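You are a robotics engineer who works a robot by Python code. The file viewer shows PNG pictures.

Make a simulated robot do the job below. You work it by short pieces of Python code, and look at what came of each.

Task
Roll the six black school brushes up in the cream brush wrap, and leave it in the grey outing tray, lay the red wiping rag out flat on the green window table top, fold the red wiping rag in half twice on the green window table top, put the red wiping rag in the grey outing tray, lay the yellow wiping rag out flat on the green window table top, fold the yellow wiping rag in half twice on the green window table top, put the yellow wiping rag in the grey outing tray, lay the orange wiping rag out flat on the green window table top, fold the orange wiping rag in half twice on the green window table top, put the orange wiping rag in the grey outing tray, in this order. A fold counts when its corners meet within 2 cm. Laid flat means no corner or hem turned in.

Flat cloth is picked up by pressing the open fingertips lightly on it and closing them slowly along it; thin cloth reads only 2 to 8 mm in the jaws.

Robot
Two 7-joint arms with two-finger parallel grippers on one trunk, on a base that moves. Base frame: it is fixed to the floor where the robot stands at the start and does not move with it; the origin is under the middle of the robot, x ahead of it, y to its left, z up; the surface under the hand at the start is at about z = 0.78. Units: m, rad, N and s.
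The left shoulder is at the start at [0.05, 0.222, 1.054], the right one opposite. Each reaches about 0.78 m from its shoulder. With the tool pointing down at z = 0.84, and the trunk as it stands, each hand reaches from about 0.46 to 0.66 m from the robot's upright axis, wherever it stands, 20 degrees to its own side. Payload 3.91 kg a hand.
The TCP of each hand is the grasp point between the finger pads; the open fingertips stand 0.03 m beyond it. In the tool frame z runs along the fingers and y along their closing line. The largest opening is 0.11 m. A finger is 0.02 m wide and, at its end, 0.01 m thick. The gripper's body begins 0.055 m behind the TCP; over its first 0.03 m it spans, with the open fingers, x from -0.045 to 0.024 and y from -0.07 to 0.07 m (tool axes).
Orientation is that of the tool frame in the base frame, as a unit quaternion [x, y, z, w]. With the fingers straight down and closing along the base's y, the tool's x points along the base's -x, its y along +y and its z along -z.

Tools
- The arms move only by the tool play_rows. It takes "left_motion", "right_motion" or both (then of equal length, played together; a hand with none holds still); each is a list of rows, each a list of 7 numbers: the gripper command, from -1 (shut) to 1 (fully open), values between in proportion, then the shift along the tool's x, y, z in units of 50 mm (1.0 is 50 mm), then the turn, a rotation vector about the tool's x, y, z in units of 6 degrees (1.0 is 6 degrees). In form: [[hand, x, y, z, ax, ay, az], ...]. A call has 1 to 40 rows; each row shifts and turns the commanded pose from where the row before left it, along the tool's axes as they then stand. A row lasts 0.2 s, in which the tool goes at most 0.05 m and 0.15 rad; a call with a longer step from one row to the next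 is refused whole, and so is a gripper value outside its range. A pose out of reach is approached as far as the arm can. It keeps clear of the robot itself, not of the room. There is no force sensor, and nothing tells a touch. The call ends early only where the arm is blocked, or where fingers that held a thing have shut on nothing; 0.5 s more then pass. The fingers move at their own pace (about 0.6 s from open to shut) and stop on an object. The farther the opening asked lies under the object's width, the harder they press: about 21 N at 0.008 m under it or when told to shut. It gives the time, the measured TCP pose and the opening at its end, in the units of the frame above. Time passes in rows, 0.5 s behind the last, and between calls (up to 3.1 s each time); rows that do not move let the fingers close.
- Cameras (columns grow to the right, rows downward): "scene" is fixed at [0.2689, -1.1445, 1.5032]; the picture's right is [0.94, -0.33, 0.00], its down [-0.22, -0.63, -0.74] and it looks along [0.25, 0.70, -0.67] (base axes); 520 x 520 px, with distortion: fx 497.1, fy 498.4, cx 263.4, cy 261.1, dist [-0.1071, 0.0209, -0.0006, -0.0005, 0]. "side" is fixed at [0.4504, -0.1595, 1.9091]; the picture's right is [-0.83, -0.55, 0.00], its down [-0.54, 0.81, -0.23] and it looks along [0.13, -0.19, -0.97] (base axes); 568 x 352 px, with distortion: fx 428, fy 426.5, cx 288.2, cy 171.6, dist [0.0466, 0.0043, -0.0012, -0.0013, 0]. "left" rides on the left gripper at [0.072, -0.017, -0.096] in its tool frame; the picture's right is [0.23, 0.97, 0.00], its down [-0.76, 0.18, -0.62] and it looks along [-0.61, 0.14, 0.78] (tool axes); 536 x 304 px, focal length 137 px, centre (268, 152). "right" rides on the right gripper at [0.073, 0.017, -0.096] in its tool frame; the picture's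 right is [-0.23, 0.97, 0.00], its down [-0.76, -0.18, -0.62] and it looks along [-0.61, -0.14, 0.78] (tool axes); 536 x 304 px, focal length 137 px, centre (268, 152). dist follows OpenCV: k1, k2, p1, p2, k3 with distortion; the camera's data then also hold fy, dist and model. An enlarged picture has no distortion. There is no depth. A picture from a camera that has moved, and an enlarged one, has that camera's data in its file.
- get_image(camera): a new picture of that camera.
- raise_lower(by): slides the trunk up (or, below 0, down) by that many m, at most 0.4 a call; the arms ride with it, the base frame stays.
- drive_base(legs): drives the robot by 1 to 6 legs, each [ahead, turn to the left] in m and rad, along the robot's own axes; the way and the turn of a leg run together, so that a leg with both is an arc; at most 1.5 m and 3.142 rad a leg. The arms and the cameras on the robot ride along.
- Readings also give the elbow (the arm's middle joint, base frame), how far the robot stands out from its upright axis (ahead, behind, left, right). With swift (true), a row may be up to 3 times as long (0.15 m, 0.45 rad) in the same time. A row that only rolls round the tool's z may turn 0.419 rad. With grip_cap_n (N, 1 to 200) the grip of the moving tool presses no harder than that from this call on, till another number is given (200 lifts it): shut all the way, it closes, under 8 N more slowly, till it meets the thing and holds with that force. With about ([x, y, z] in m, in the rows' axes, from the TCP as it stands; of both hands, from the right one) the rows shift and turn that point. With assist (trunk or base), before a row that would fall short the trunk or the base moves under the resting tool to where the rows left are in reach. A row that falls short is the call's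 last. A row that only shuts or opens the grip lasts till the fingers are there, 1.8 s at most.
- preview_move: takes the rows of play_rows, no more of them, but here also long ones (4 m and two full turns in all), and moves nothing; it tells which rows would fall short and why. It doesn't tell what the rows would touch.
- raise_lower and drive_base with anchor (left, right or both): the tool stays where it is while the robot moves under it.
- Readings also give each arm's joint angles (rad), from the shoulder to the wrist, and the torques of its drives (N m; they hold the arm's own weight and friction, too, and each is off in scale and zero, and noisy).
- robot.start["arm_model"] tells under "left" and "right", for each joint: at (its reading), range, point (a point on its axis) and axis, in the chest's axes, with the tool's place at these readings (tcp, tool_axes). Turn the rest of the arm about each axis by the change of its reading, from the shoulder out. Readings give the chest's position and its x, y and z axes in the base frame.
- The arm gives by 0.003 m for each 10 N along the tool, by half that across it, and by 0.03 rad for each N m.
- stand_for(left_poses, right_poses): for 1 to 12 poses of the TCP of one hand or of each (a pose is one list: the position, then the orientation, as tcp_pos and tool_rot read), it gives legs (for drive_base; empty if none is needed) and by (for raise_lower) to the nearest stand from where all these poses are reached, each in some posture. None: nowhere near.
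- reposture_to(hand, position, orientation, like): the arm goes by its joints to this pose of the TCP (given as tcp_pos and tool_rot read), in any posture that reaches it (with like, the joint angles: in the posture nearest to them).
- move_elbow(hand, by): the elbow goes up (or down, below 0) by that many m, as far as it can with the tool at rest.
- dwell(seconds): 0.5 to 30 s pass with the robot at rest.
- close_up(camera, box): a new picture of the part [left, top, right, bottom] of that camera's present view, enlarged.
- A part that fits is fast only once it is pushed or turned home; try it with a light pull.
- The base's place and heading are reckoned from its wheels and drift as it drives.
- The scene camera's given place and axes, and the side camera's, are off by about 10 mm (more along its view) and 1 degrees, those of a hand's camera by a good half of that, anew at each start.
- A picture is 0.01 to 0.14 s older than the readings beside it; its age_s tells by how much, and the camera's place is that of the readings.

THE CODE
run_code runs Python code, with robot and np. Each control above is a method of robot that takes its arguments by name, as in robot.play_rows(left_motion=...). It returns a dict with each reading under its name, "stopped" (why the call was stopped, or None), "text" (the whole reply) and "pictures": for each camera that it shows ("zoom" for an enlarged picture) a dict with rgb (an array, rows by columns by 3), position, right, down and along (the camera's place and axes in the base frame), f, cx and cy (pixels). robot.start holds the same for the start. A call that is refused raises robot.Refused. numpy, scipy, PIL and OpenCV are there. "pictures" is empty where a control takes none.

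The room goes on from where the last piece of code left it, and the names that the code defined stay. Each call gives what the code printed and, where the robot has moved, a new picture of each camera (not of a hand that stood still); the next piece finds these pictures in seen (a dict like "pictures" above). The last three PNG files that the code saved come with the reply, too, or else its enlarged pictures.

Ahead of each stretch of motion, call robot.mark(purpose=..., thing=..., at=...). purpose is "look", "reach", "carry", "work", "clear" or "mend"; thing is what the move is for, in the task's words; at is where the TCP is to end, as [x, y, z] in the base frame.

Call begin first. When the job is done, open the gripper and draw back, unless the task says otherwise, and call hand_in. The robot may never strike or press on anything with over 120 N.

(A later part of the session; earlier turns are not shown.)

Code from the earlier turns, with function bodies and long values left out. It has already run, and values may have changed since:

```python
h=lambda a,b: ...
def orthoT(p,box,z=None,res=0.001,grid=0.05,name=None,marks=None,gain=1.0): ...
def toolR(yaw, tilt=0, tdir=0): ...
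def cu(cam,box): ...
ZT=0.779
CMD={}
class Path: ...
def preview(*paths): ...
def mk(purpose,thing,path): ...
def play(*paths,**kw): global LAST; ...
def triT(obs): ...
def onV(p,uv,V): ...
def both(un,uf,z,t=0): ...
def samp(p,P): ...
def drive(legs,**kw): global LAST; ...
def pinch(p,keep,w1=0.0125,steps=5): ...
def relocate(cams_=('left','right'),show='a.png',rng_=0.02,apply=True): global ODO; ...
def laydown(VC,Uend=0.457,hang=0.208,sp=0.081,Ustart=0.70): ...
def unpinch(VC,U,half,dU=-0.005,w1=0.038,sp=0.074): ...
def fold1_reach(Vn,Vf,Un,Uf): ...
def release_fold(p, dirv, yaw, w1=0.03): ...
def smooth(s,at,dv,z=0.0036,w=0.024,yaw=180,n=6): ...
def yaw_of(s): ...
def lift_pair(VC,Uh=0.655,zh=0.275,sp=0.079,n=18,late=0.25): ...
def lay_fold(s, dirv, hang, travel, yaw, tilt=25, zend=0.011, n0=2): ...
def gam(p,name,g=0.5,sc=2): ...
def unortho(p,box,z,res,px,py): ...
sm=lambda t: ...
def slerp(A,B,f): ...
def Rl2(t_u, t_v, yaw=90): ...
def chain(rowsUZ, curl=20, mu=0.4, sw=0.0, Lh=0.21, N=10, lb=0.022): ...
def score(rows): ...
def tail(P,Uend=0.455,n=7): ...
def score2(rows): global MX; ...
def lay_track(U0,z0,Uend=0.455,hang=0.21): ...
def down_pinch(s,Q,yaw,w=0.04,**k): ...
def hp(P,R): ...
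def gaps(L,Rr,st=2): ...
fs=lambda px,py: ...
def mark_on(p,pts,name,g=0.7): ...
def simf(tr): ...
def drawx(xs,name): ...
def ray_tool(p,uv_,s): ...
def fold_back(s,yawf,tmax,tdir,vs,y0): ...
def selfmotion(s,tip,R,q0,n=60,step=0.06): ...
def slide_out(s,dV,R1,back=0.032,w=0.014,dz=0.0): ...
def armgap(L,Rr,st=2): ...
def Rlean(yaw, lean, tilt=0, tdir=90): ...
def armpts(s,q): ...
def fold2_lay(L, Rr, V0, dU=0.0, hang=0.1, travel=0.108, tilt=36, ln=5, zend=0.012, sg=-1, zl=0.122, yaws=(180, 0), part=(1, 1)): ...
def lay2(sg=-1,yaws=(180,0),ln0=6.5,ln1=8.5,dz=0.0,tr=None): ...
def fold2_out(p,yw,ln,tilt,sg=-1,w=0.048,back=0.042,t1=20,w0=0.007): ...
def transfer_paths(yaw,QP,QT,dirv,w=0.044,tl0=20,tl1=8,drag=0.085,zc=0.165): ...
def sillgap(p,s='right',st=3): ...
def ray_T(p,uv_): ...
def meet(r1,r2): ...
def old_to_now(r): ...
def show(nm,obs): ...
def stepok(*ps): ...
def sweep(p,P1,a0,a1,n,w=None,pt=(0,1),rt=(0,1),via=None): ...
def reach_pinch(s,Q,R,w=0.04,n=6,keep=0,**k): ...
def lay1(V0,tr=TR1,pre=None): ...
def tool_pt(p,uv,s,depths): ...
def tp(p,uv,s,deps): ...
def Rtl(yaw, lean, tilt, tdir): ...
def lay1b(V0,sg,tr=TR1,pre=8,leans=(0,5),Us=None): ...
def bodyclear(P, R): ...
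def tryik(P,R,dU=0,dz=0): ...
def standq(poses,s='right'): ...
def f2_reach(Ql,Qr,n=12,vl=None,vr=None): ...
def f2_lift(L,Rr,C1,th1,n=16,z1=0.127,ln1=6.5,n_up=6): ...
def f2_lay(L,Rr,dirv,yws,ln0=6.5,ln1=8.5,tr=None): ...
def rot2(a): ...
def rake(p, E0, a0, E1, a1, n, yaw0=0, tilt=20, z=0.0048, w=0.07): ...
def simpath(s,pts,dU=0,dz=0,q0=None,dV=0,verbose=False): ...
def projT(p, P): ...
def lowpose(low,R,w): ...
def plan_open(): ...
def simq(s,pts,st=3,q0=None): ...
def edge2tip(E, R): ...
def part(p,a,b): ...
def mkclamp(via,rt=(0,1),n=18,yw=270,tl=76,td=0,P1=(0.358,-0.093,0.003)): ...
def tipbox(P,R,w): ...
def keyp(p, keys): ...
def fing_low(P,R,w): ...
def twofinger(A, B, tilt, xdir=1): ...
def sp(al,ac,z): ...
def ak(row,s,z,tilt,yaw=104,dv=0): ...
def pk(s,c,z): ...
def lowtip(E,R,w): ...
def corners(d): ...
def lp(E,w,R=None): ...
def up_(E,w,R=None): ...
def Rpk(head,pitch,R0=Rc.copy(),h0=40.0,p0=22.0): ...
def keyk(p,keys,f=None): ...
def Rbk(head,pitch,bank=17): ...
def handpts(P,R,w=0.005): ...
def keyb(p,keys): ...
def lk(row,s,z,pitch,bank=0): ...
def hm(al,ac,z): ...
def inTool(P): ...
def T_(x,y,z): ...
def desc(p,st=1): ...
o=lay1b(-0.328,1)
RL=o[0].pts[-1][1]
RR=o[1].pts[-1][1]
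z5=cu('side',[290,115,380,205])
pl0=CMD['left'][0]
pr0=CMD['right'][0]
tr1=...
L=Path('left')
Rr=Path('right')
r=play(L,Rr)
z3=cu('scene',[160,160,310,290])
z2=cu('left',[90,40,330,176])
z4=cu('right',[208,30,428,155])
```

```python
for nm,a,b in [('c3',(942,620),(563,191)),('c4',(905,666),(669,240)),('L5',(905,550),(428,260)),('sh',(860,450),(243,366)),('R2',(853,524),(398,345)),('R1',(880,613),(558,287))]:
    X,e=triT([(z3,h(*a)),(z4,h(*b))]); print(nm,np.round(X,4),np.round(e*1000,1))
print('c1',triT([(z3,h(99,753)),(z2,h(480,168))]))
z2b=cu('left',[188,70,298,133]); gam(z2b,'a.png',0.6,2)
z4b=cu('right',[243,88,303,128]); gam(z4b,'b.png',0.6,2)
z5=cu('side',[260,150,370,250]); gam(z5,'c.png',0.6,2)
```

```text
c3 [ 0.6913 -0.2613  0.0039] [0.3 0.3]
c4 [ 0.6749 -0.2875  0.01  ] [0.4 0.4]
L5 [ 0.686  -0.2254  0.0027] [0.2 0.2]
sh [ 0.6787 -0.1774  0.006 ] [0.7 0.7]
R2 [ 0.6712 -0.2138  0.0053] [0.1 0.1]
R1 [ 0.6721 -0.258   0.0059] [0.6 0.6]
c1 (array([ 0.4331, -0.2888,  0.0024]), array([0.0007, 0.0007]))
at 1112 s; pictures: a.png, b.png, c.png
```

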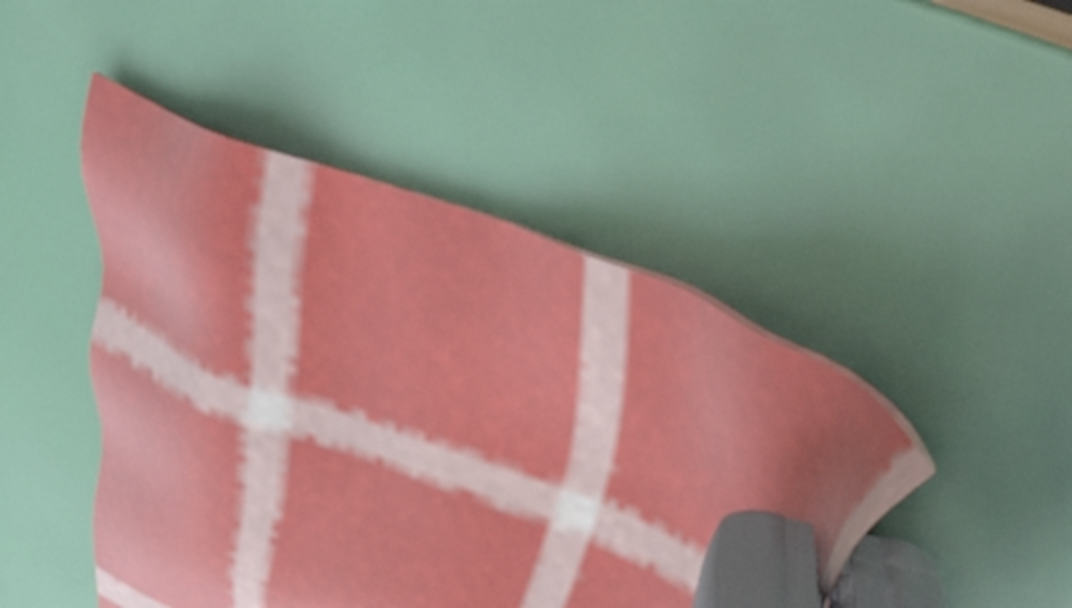

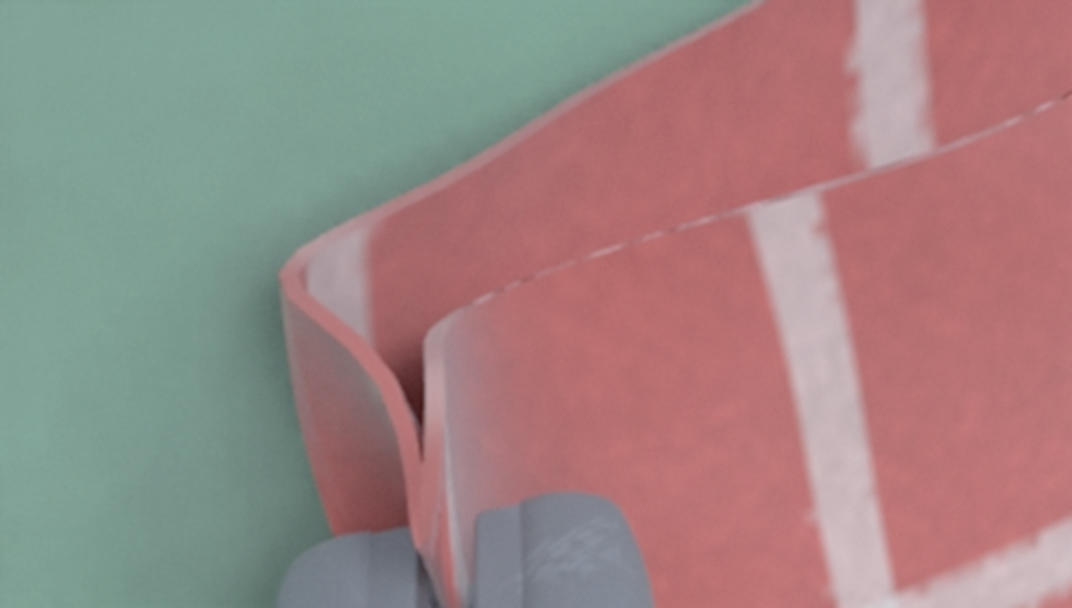

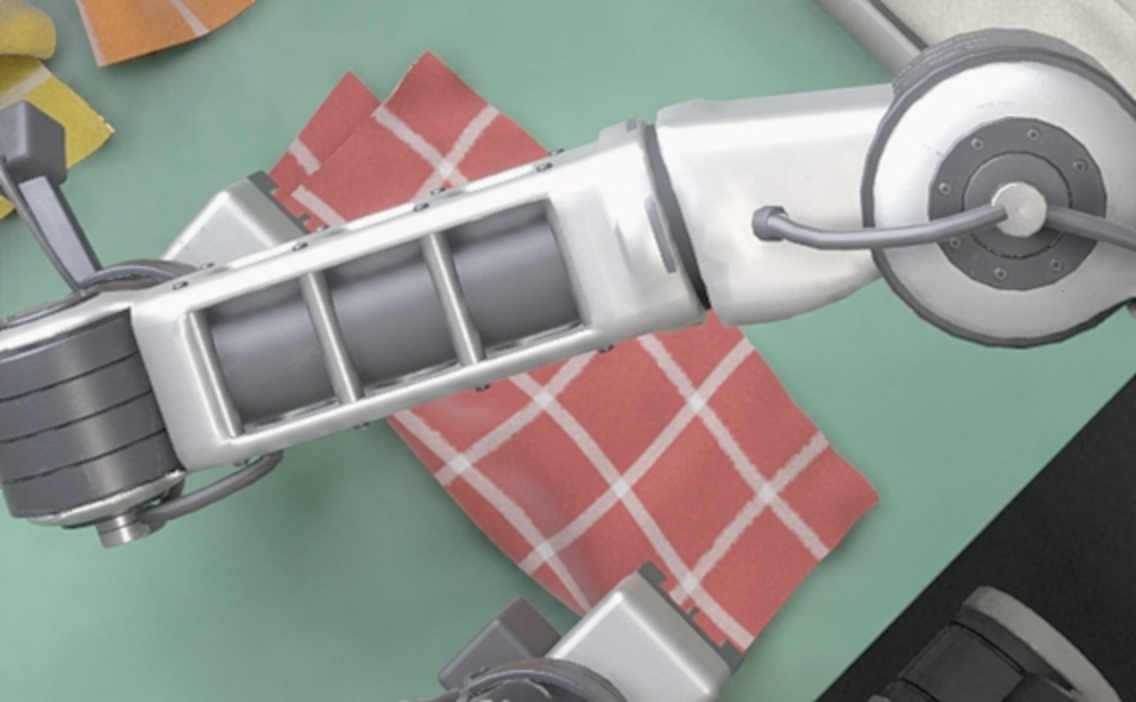

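```python
P0,R0,w0=CMD['right']
Rr=Path('right')
Rr.add(P0+[0,0.002,0.001],R0,0.013).add(P0+[0,0.004,0.003],R0,0.018)
Rr.add(P0+[0,0.010,0.014],R0,0.018).add(P0+[0,0.012,0.026],R0,0.02)
Rr.to(np.array([0.668,-0.205,0.042]),toolR(15,0,0),0.03,n=6)
assert stepok(Rr); r=preview(Rr); assert 'every row' in r['text']
L=Path('left'); L.wait(len(Rr.pts)-1); armgap(L,Rr,3)
mk('work','red wiping rag',Rr)
r=play(Rr)
z3=cu('scene',[160,160,310,290]); gam(z3,'a.png',0.7,2)
z4=cu('right',[188,50,388,163]); gam(z4,'b.png',0.7,2)
z3b=cu('scene',[245,195,305,255]); gam(z3b,'c.png',0.7,2)
```

```text
max step 0.107 0.013
10 rows: every row is in reach
(0, 69, (0.24)) (3, 66, (0.22)) (6, 94, (0.23)) (9, 116, (0.12)) (10, 122, (0.12))
[ 1.96  0.55 -2.22  2.27  1.54 -0.6   1.63] [ 1.65  0.1  -1.73  1.11 -1.43  1.47  0.74]
right tip [ 0.6674 -0.2048  0.0417] err mm [-0.6  0.2 -0.3] rot err [ 0.3 -0.2  0.1] w 0.0285 q [ 1.64  0.1  -1.73  1.12 -1.44  1.46  0.74] tq [14.96, 0.32, 6.22, 0.13]
at 1114 s; pictures: scene, right, side, a.png, b.png, c.png
```

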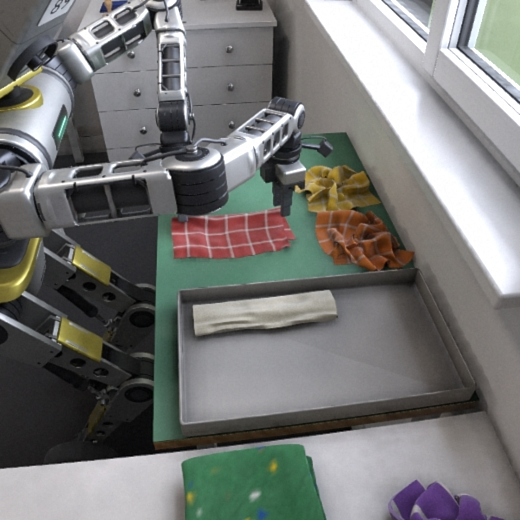

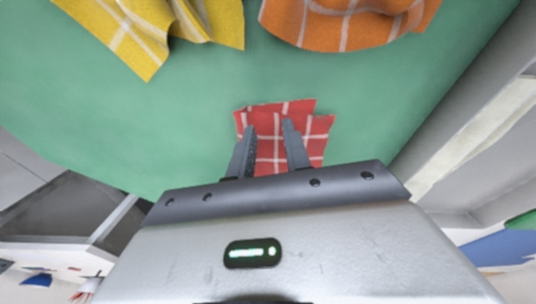

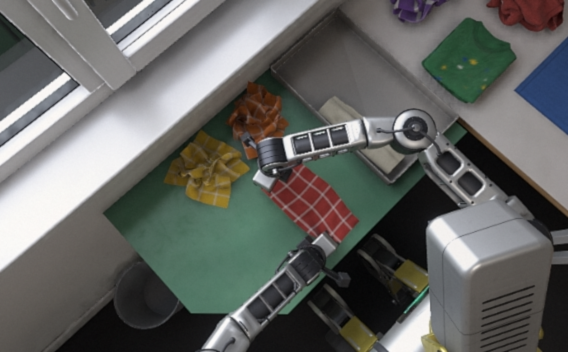

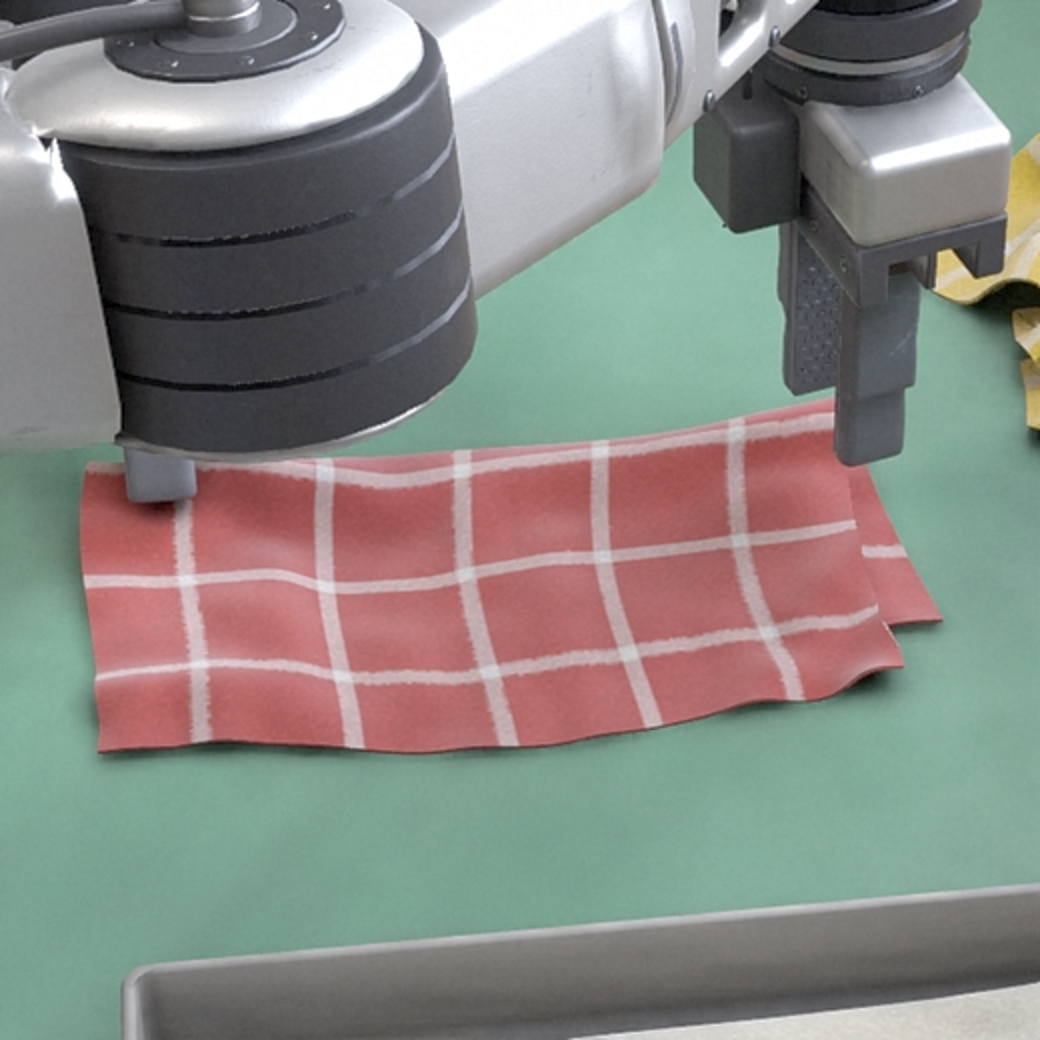

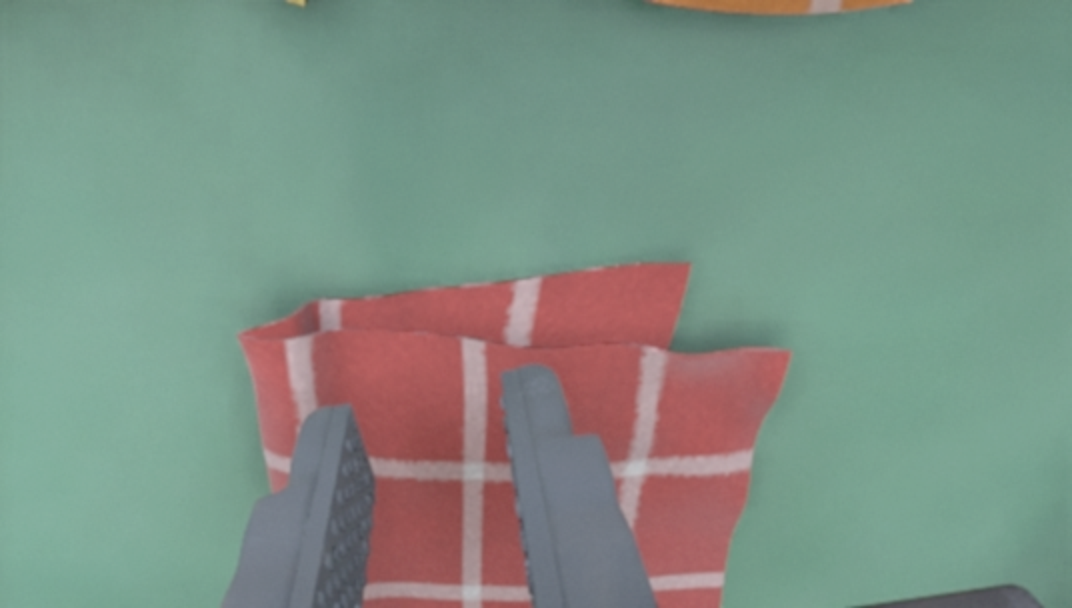

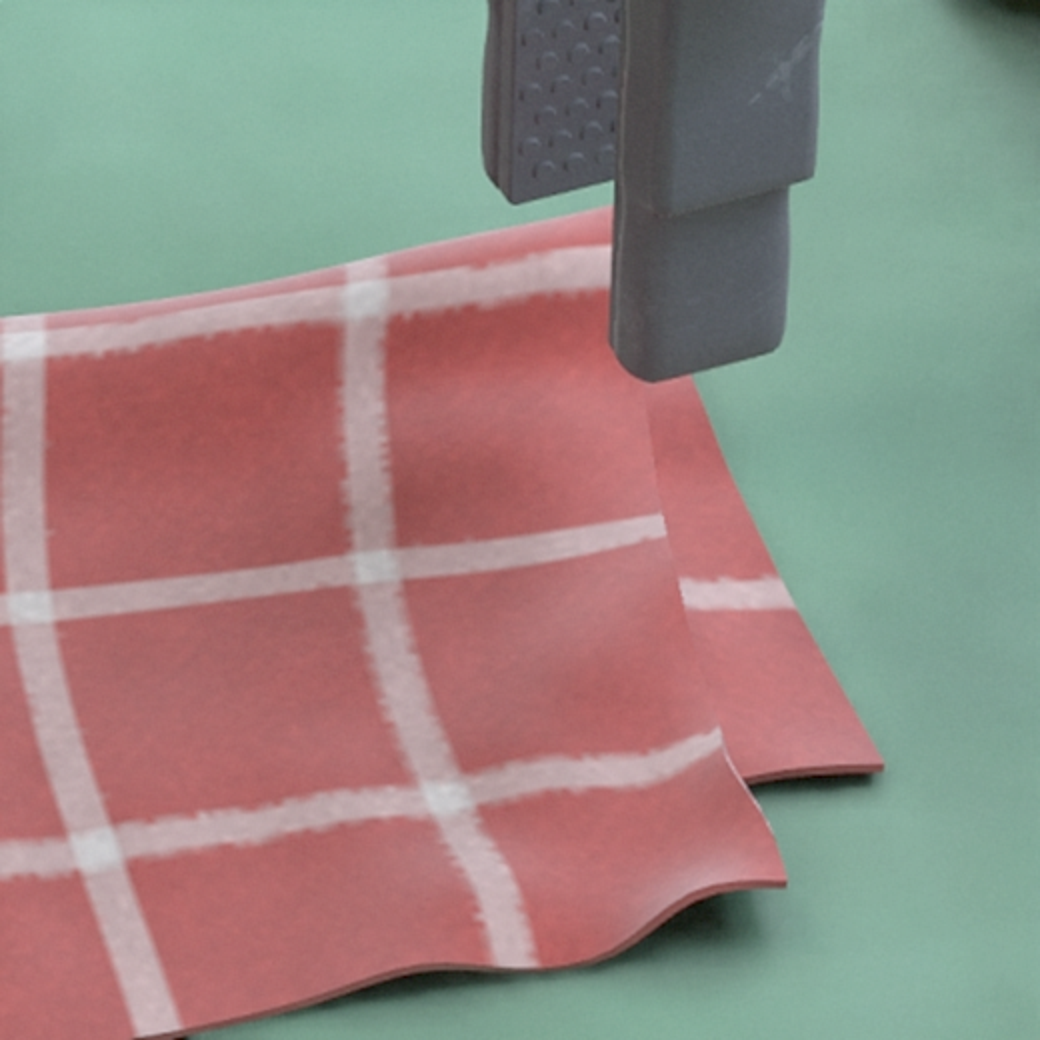

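```python
orthoT(z4,(0.63,0.72,-0.32,-0.13),z=ZT+0.003,name='a.png',res=0.0002,grid=0.01)
z5=cu('side',[260,150,370,250]); gam(z5,'b.png',0.6,2)
z3c=cu('scene',[265,225,305,265]); gam(z3c,'c.png',0.7,2)
print('c3',triT([(z3b,h(884,767)),(z4,h(690,263))]),'c4',triT([(z3b,h(787,884)),(z4,h(791,351))]))
print('top R1hem',triT([(z3b,h(720,737)),(z4,h(655,348))]),'R2',triT([(z3b,h(665,524)),(z4,h(475,340))]))
print('top right-hem stripe',triT([(z3b,h(517,965)),(z4,h(752,460))]))
P,R,w=twofinger(np.array([0.694,-0.235,0.0]),np.array([0.665,-0.288,0.0]),0); print(P,R,w)
P,R,w=twofinger(np.array([0.694,-0.235,0.0]),np.array([0.665,-0.288,0.0]),20); print(P,R,w)
```

```text
c3 (array([ 0.6913, -0.2608,  0.0037]), array([0.0006, 0.0006])) c4 (array([ 0.6744, -0.2873,  0.0099]), array([0.0007, 0.0007]))
top R1hem (array([ 0.6719, -0.2564,  0.0067]), array([0.0002, 0.0002])) R2 (array([ 0.6718, -0.2136,  0.0056]), array([0.0004, 0.0004]))
top right-hem stripe (array([ 0.6412, -0.2907,  0.0037]), array([0.0008, 0.0008]))
[ 0.6795 -0.2615  0.    ] [[ 0.8773 -0.48    0.    ]
 [-0.48   -0.8773 -0.    ]
 [ 0.      0.     -1.    ]] 0.05041522986797281
[ 0.6877 -0.266   0.0034] [[ 0.8244 -0.48    0.3   ]
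 [-0.4511 -0.8773 -0.1642]
 [ 0.342   0.     -0.9397]] 0.05041522986797281
at 1114 s; pictures: a.png, b.png, c.png
```

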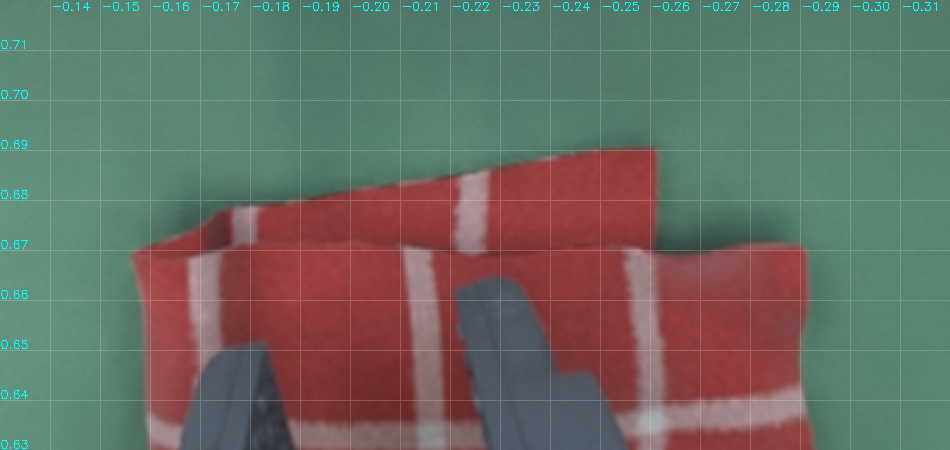

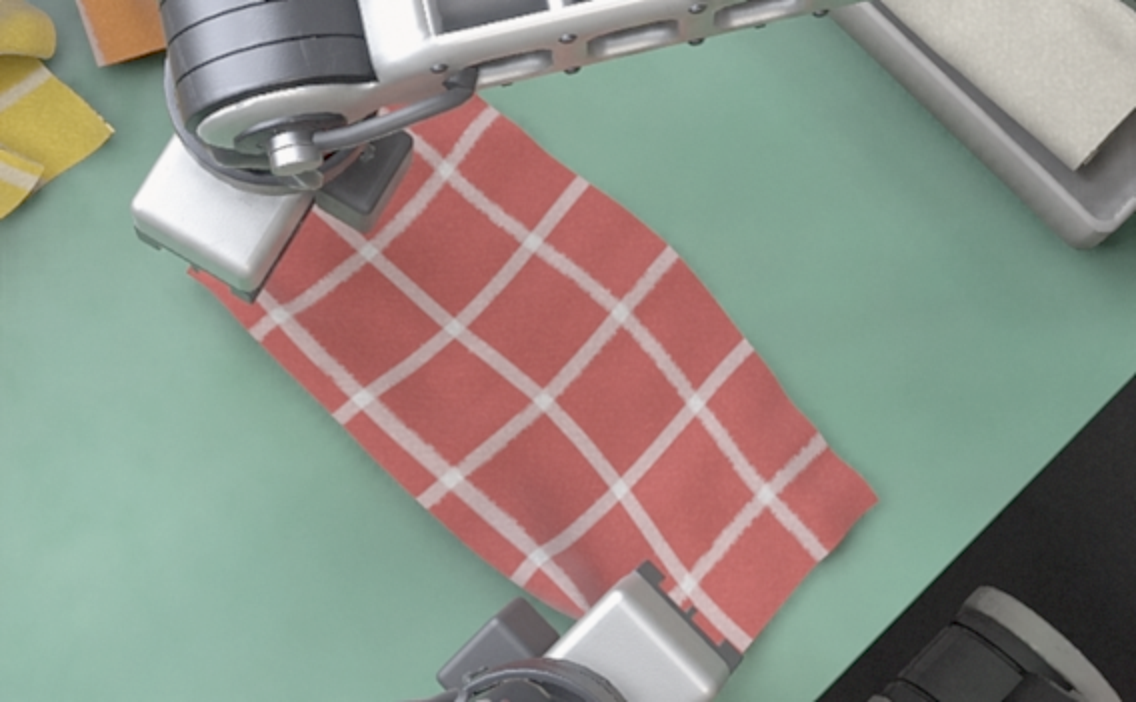

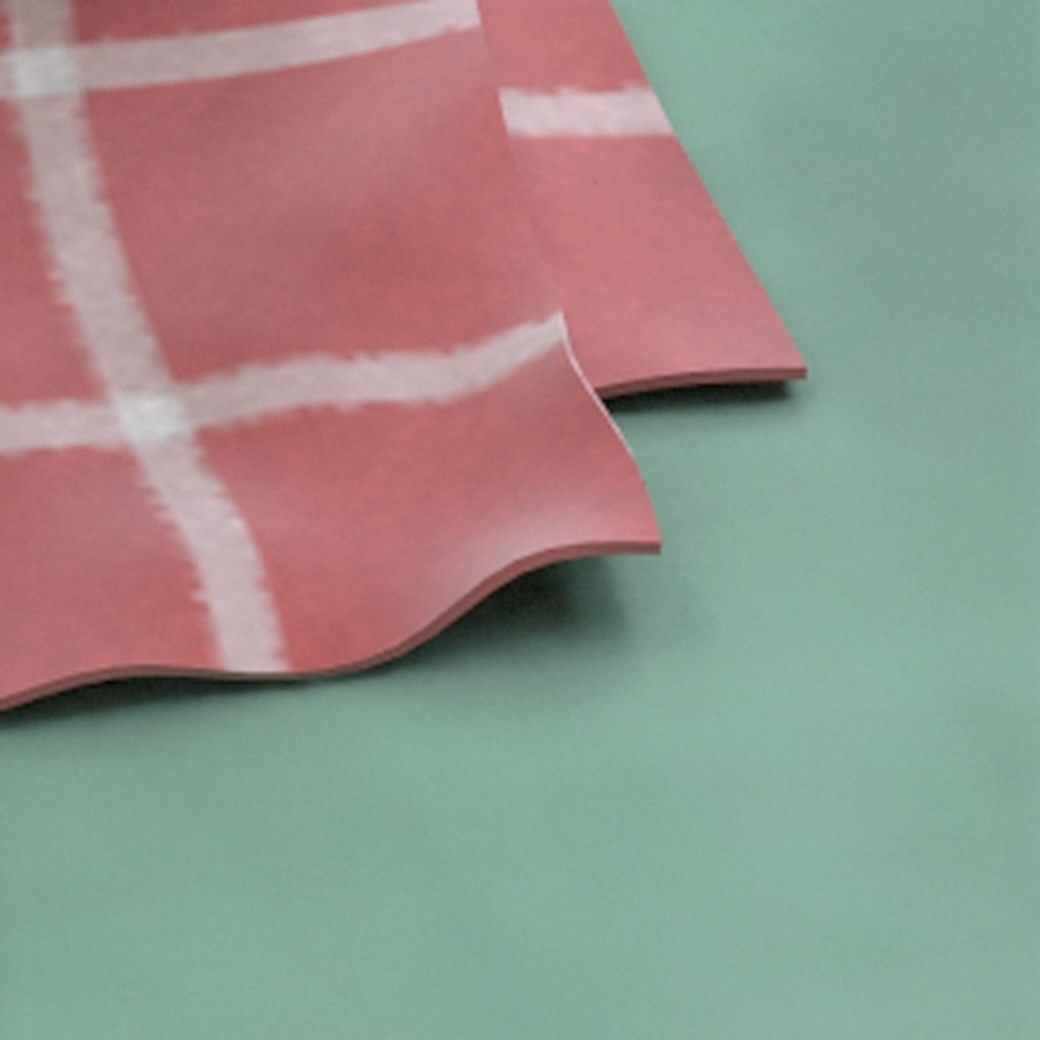

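```python
off=np.array([0.001,-0.0004,0])
A0=np.array([0.6935,-0.243,0.0006])+off; B0=np.array([0.663,-0.2912,0.0006])+off; A1=A0+[-0.006,-0.021,0]
P,R,w=twofinger(A0,B0,0); print(P,w)
Rr=Path('right')
Rr.to(P+[0,0,0.016],R,w,n=8)
Rr.add(P+[0,0,0.006],R,w).add(P,R,w).add(P,R,w)
for f in (0.18,0.38,0.59,0.8,1.0):
    Rr.add(*twofinger(A0+(A1-A0)*f,B0+np.array([0.001,0,0])*f,0))
Rr.wait(2)
assert stepok(Rr); r=preview(Rr); assert 'every row' in r['text']
L=Path('left'); L.wait(len(Rr.pts)-1); armgap(L,Rr,4)
mk('mend','red wiping rag',Rr)
r=play(Rr)
z3=cu('scene',[160,160,310,290]); gam(z3,'a.png',0.7,2)
z4=cu('right',[128,50,368,186]); gam(z4,'b.png',0.7,2)
z5=cu('side',[260,150,370,250]); gam(z5,'c.png',0.6,2)
```

```text
[ 0.6793 -0.2675  0.0006] 0.04703937236681344
max step 0.133 0.011
18 rows: every row is in reach
(0, 122, (0.12)) (4, 135, (0.1)) (8, 156, (0.1)) (12, 156, (0.12)) (16, 157, (0.12)) (18, 157, (0.12))
[ 1.96  0.55 -2.22  2.27  1.54 -0.59  1.63] [ 1.61  0.29 -1.81  1.22 -1.46  1.37  1.64]
right tip [ 0.677  -0.2762  0.0027] err mm [0.2 1.8 2.1] rot err [ 0.2 -0.3  0.3] w 0.0248 q [ 1.6   0.29 -1.79  1.23 -1.47  1.38  1.64] tq [12.67, 0.6, 3.77, -0.17]
at 1118 s; pictures: scene, right, side, a.png, b.png, c.png
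```

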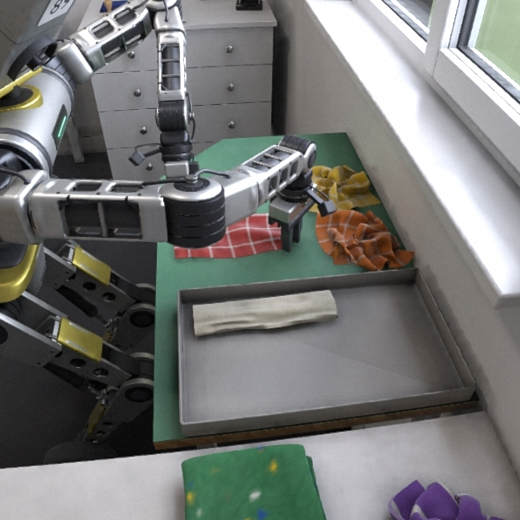

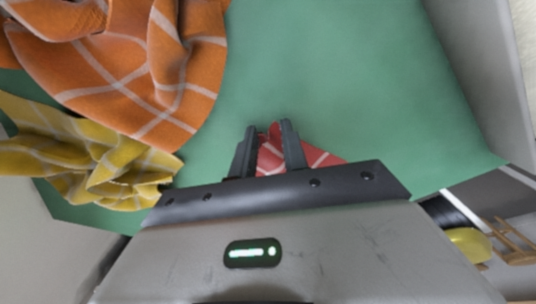

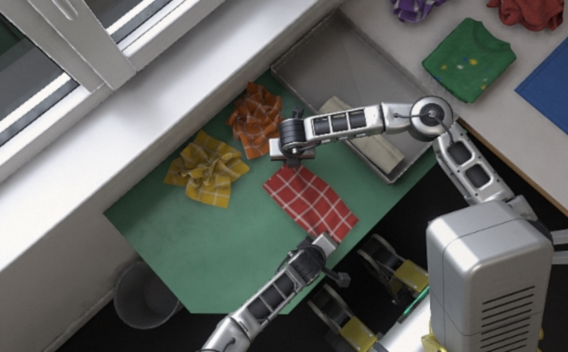

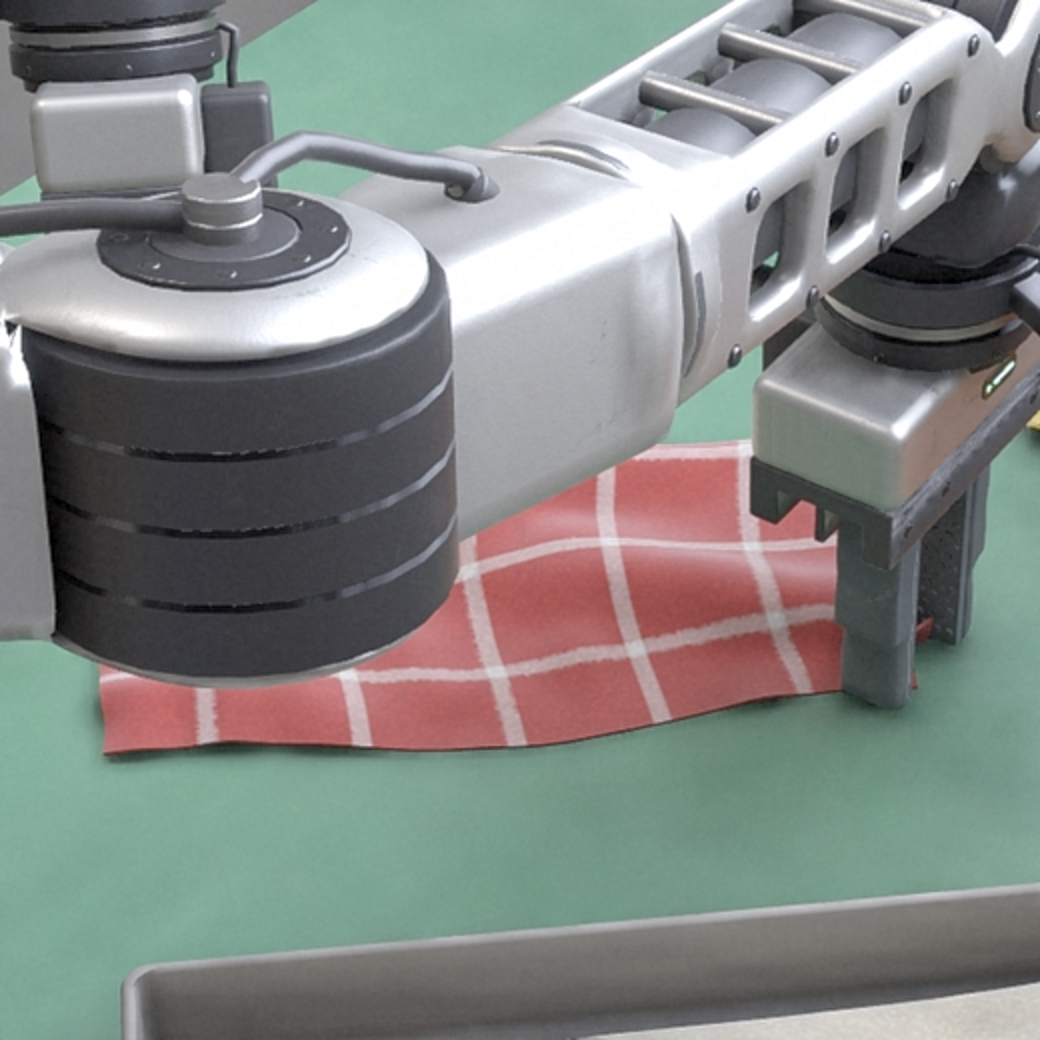

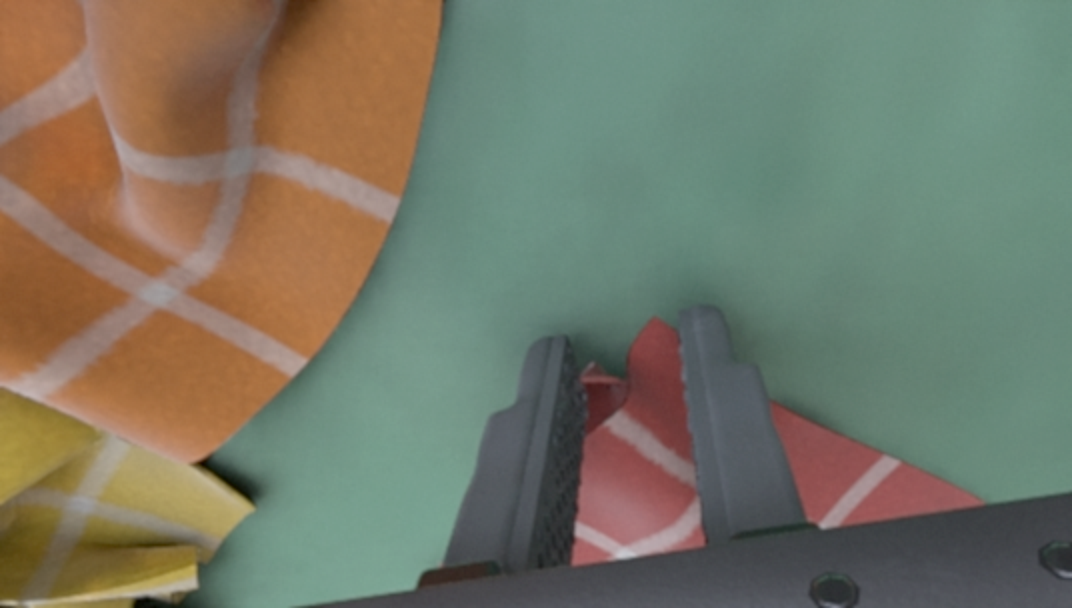

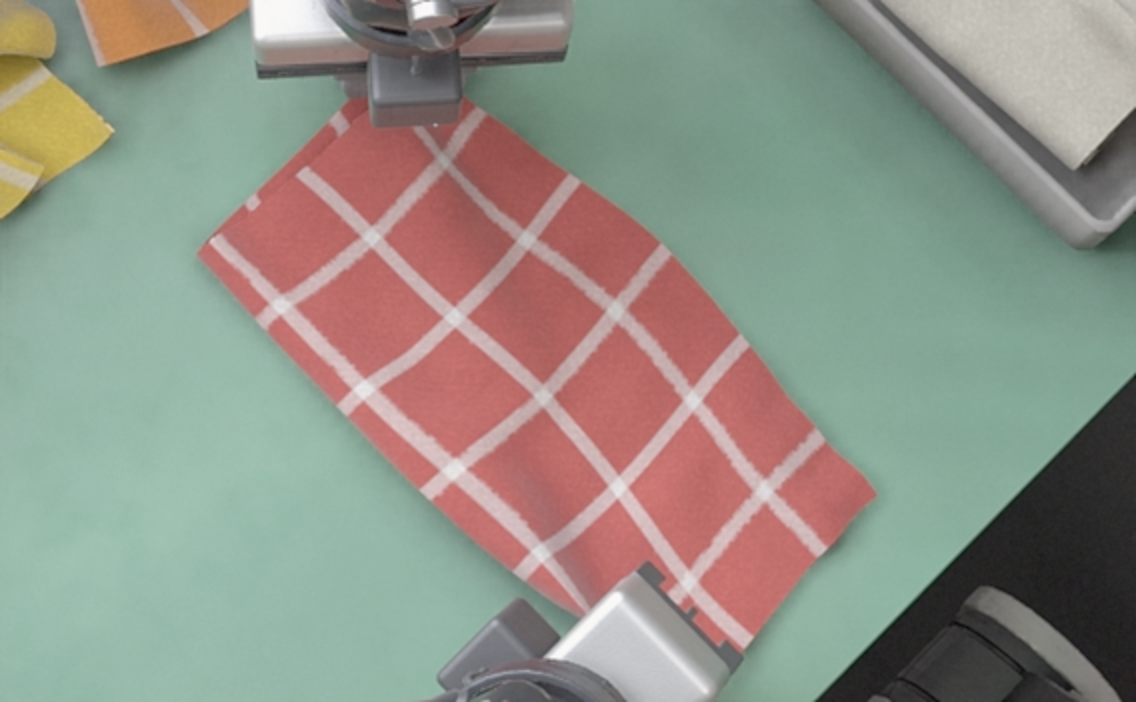

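```python
P0,R0,w0=CMD['right']
Rr=Path('right')
Rr.add(P0+[0,0,0.006],R0,w0).add(P0+[0,0,0.018],R0,w0)
Rr.to(np.array([0.664,-0.262,0.036]),toolR(0,0,0),0.012,n=8)
assert stepok(Rr)
mk('mend','red wiping rag',Rr)
r=play(Rr)
z3=cu('scene',[160,160,310,290]); gam(z3,'a.png',0.7,2)
z4=cu('right',[158,60,338,162]); gam(z4,'b.png',0.7,2)
z3b=cu('scene',[245,200,305,260]); gam(z3b,'c.png',0.7,2)
```

```text
max step 0.115 0.012
right tip [ 0.6632 -0.2614  0.0346] err mm [-0.8  0.6 -1.4] rot err [ 0.  -0.2  0.2] w 0.0109 q [ 1.65  0.28 -1.75  1.29 -1.46  1.44  1.  ] tq [15.29, 0.95, 6.16, 0.4]
at 1120 s; pictures: scene, right, side, a.png, b.png, c.png
```

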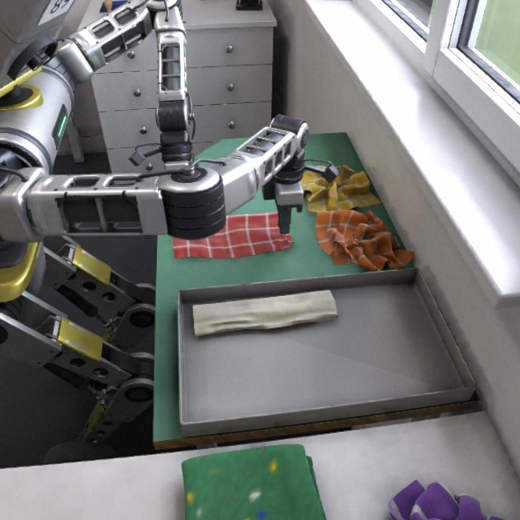

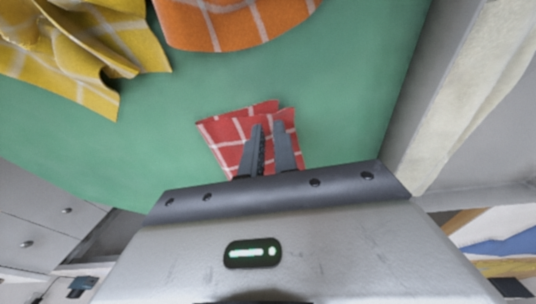

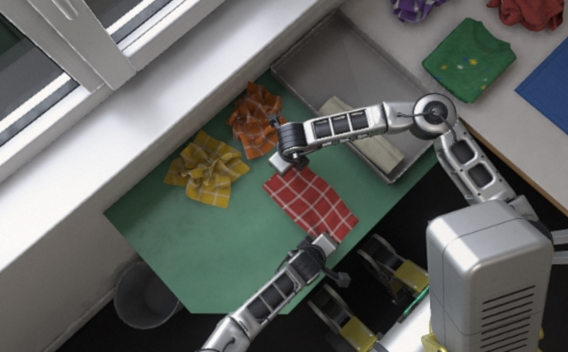

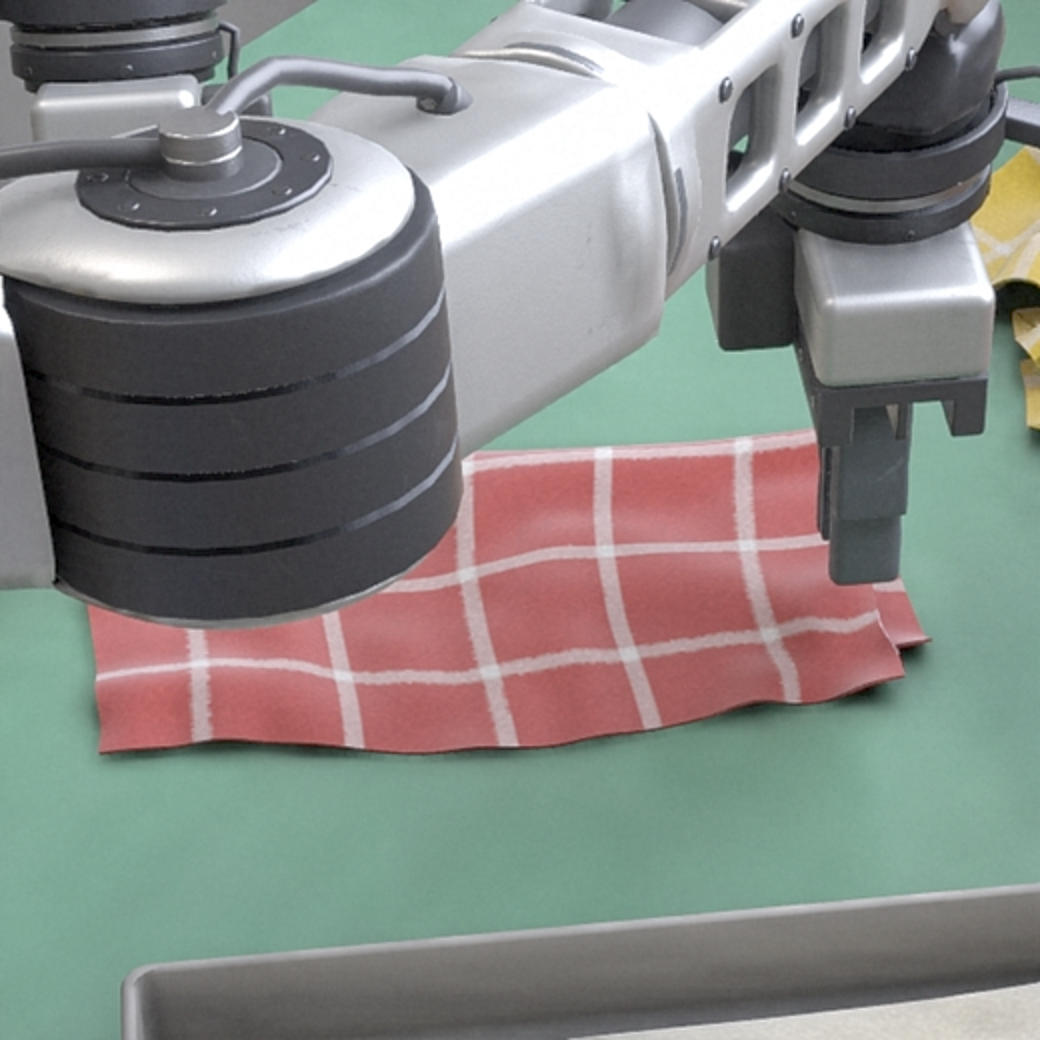

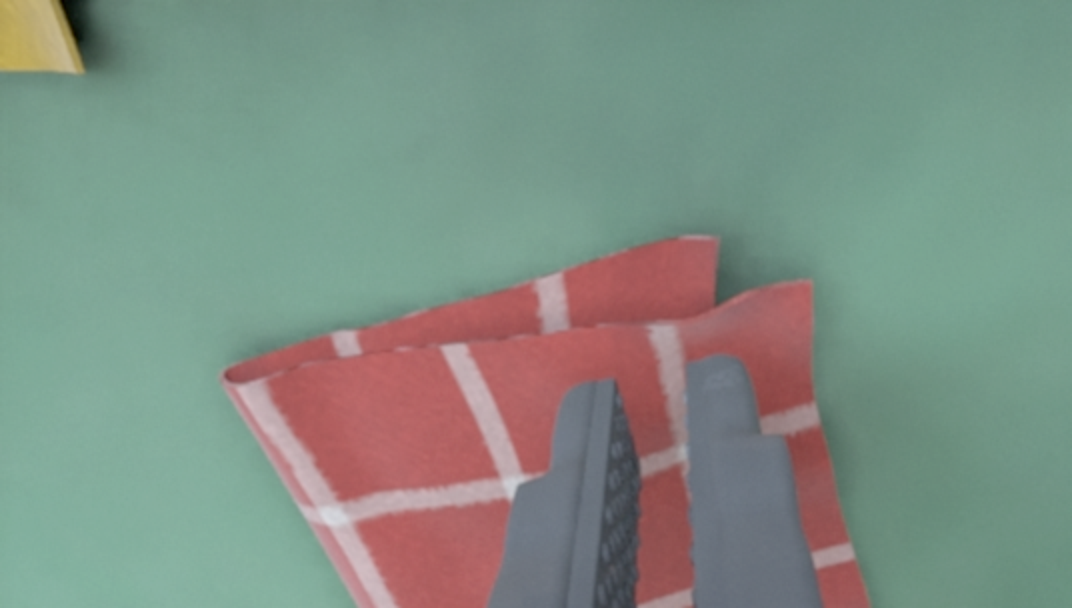

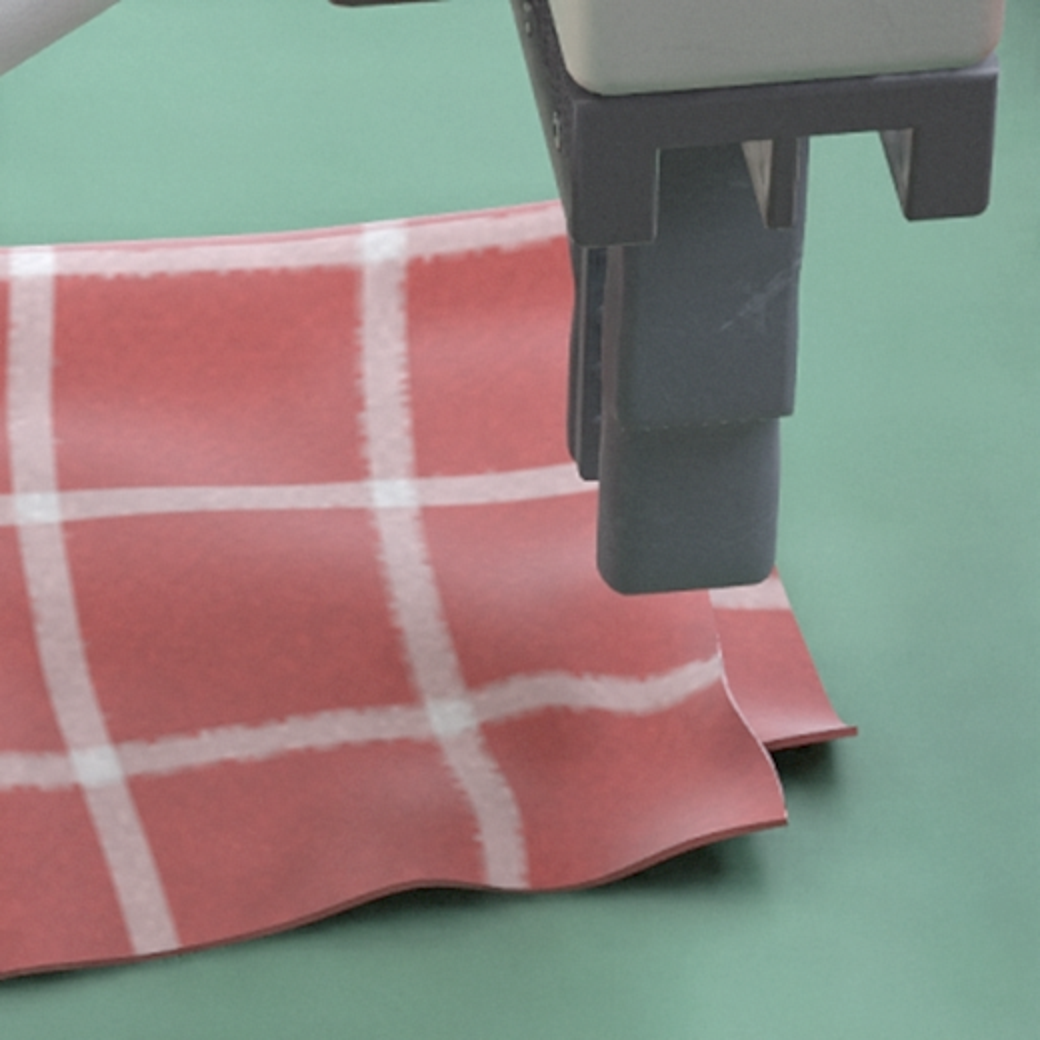

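```python
a=triT([(z3b,h(857,730)),(z4,h(719,237))]); b=triT([(z3b,h(787,822)),(z4,h(812,279))])
print('c3',a,'c4',b,np.round((a[0]-b[0])*1000,1))
orthoT(z4,(0.63,0.72,-0.32,-0.13),z=ZT+0.003,name='a.png',res=0.0002,grid=0.01)
z4b=cu('right',[188,104,248,138]); gam(z4b,'b.png',0.6,2)
z5=cu('side',[255,160,315,215]); gam(z5,'c.png',0.6,2)
```

```text
c3 (array([ 0.6851, -0.2766,  0.0103]), array([0.0003, 0.0003])) c4 (array([ 0.6737, -0.2928,  0.011 ]), array([0.0004, 0.0004])) [11.4 16.2 -0.7]
at 1120 s; pictures: a.png, b.png, c.png
```

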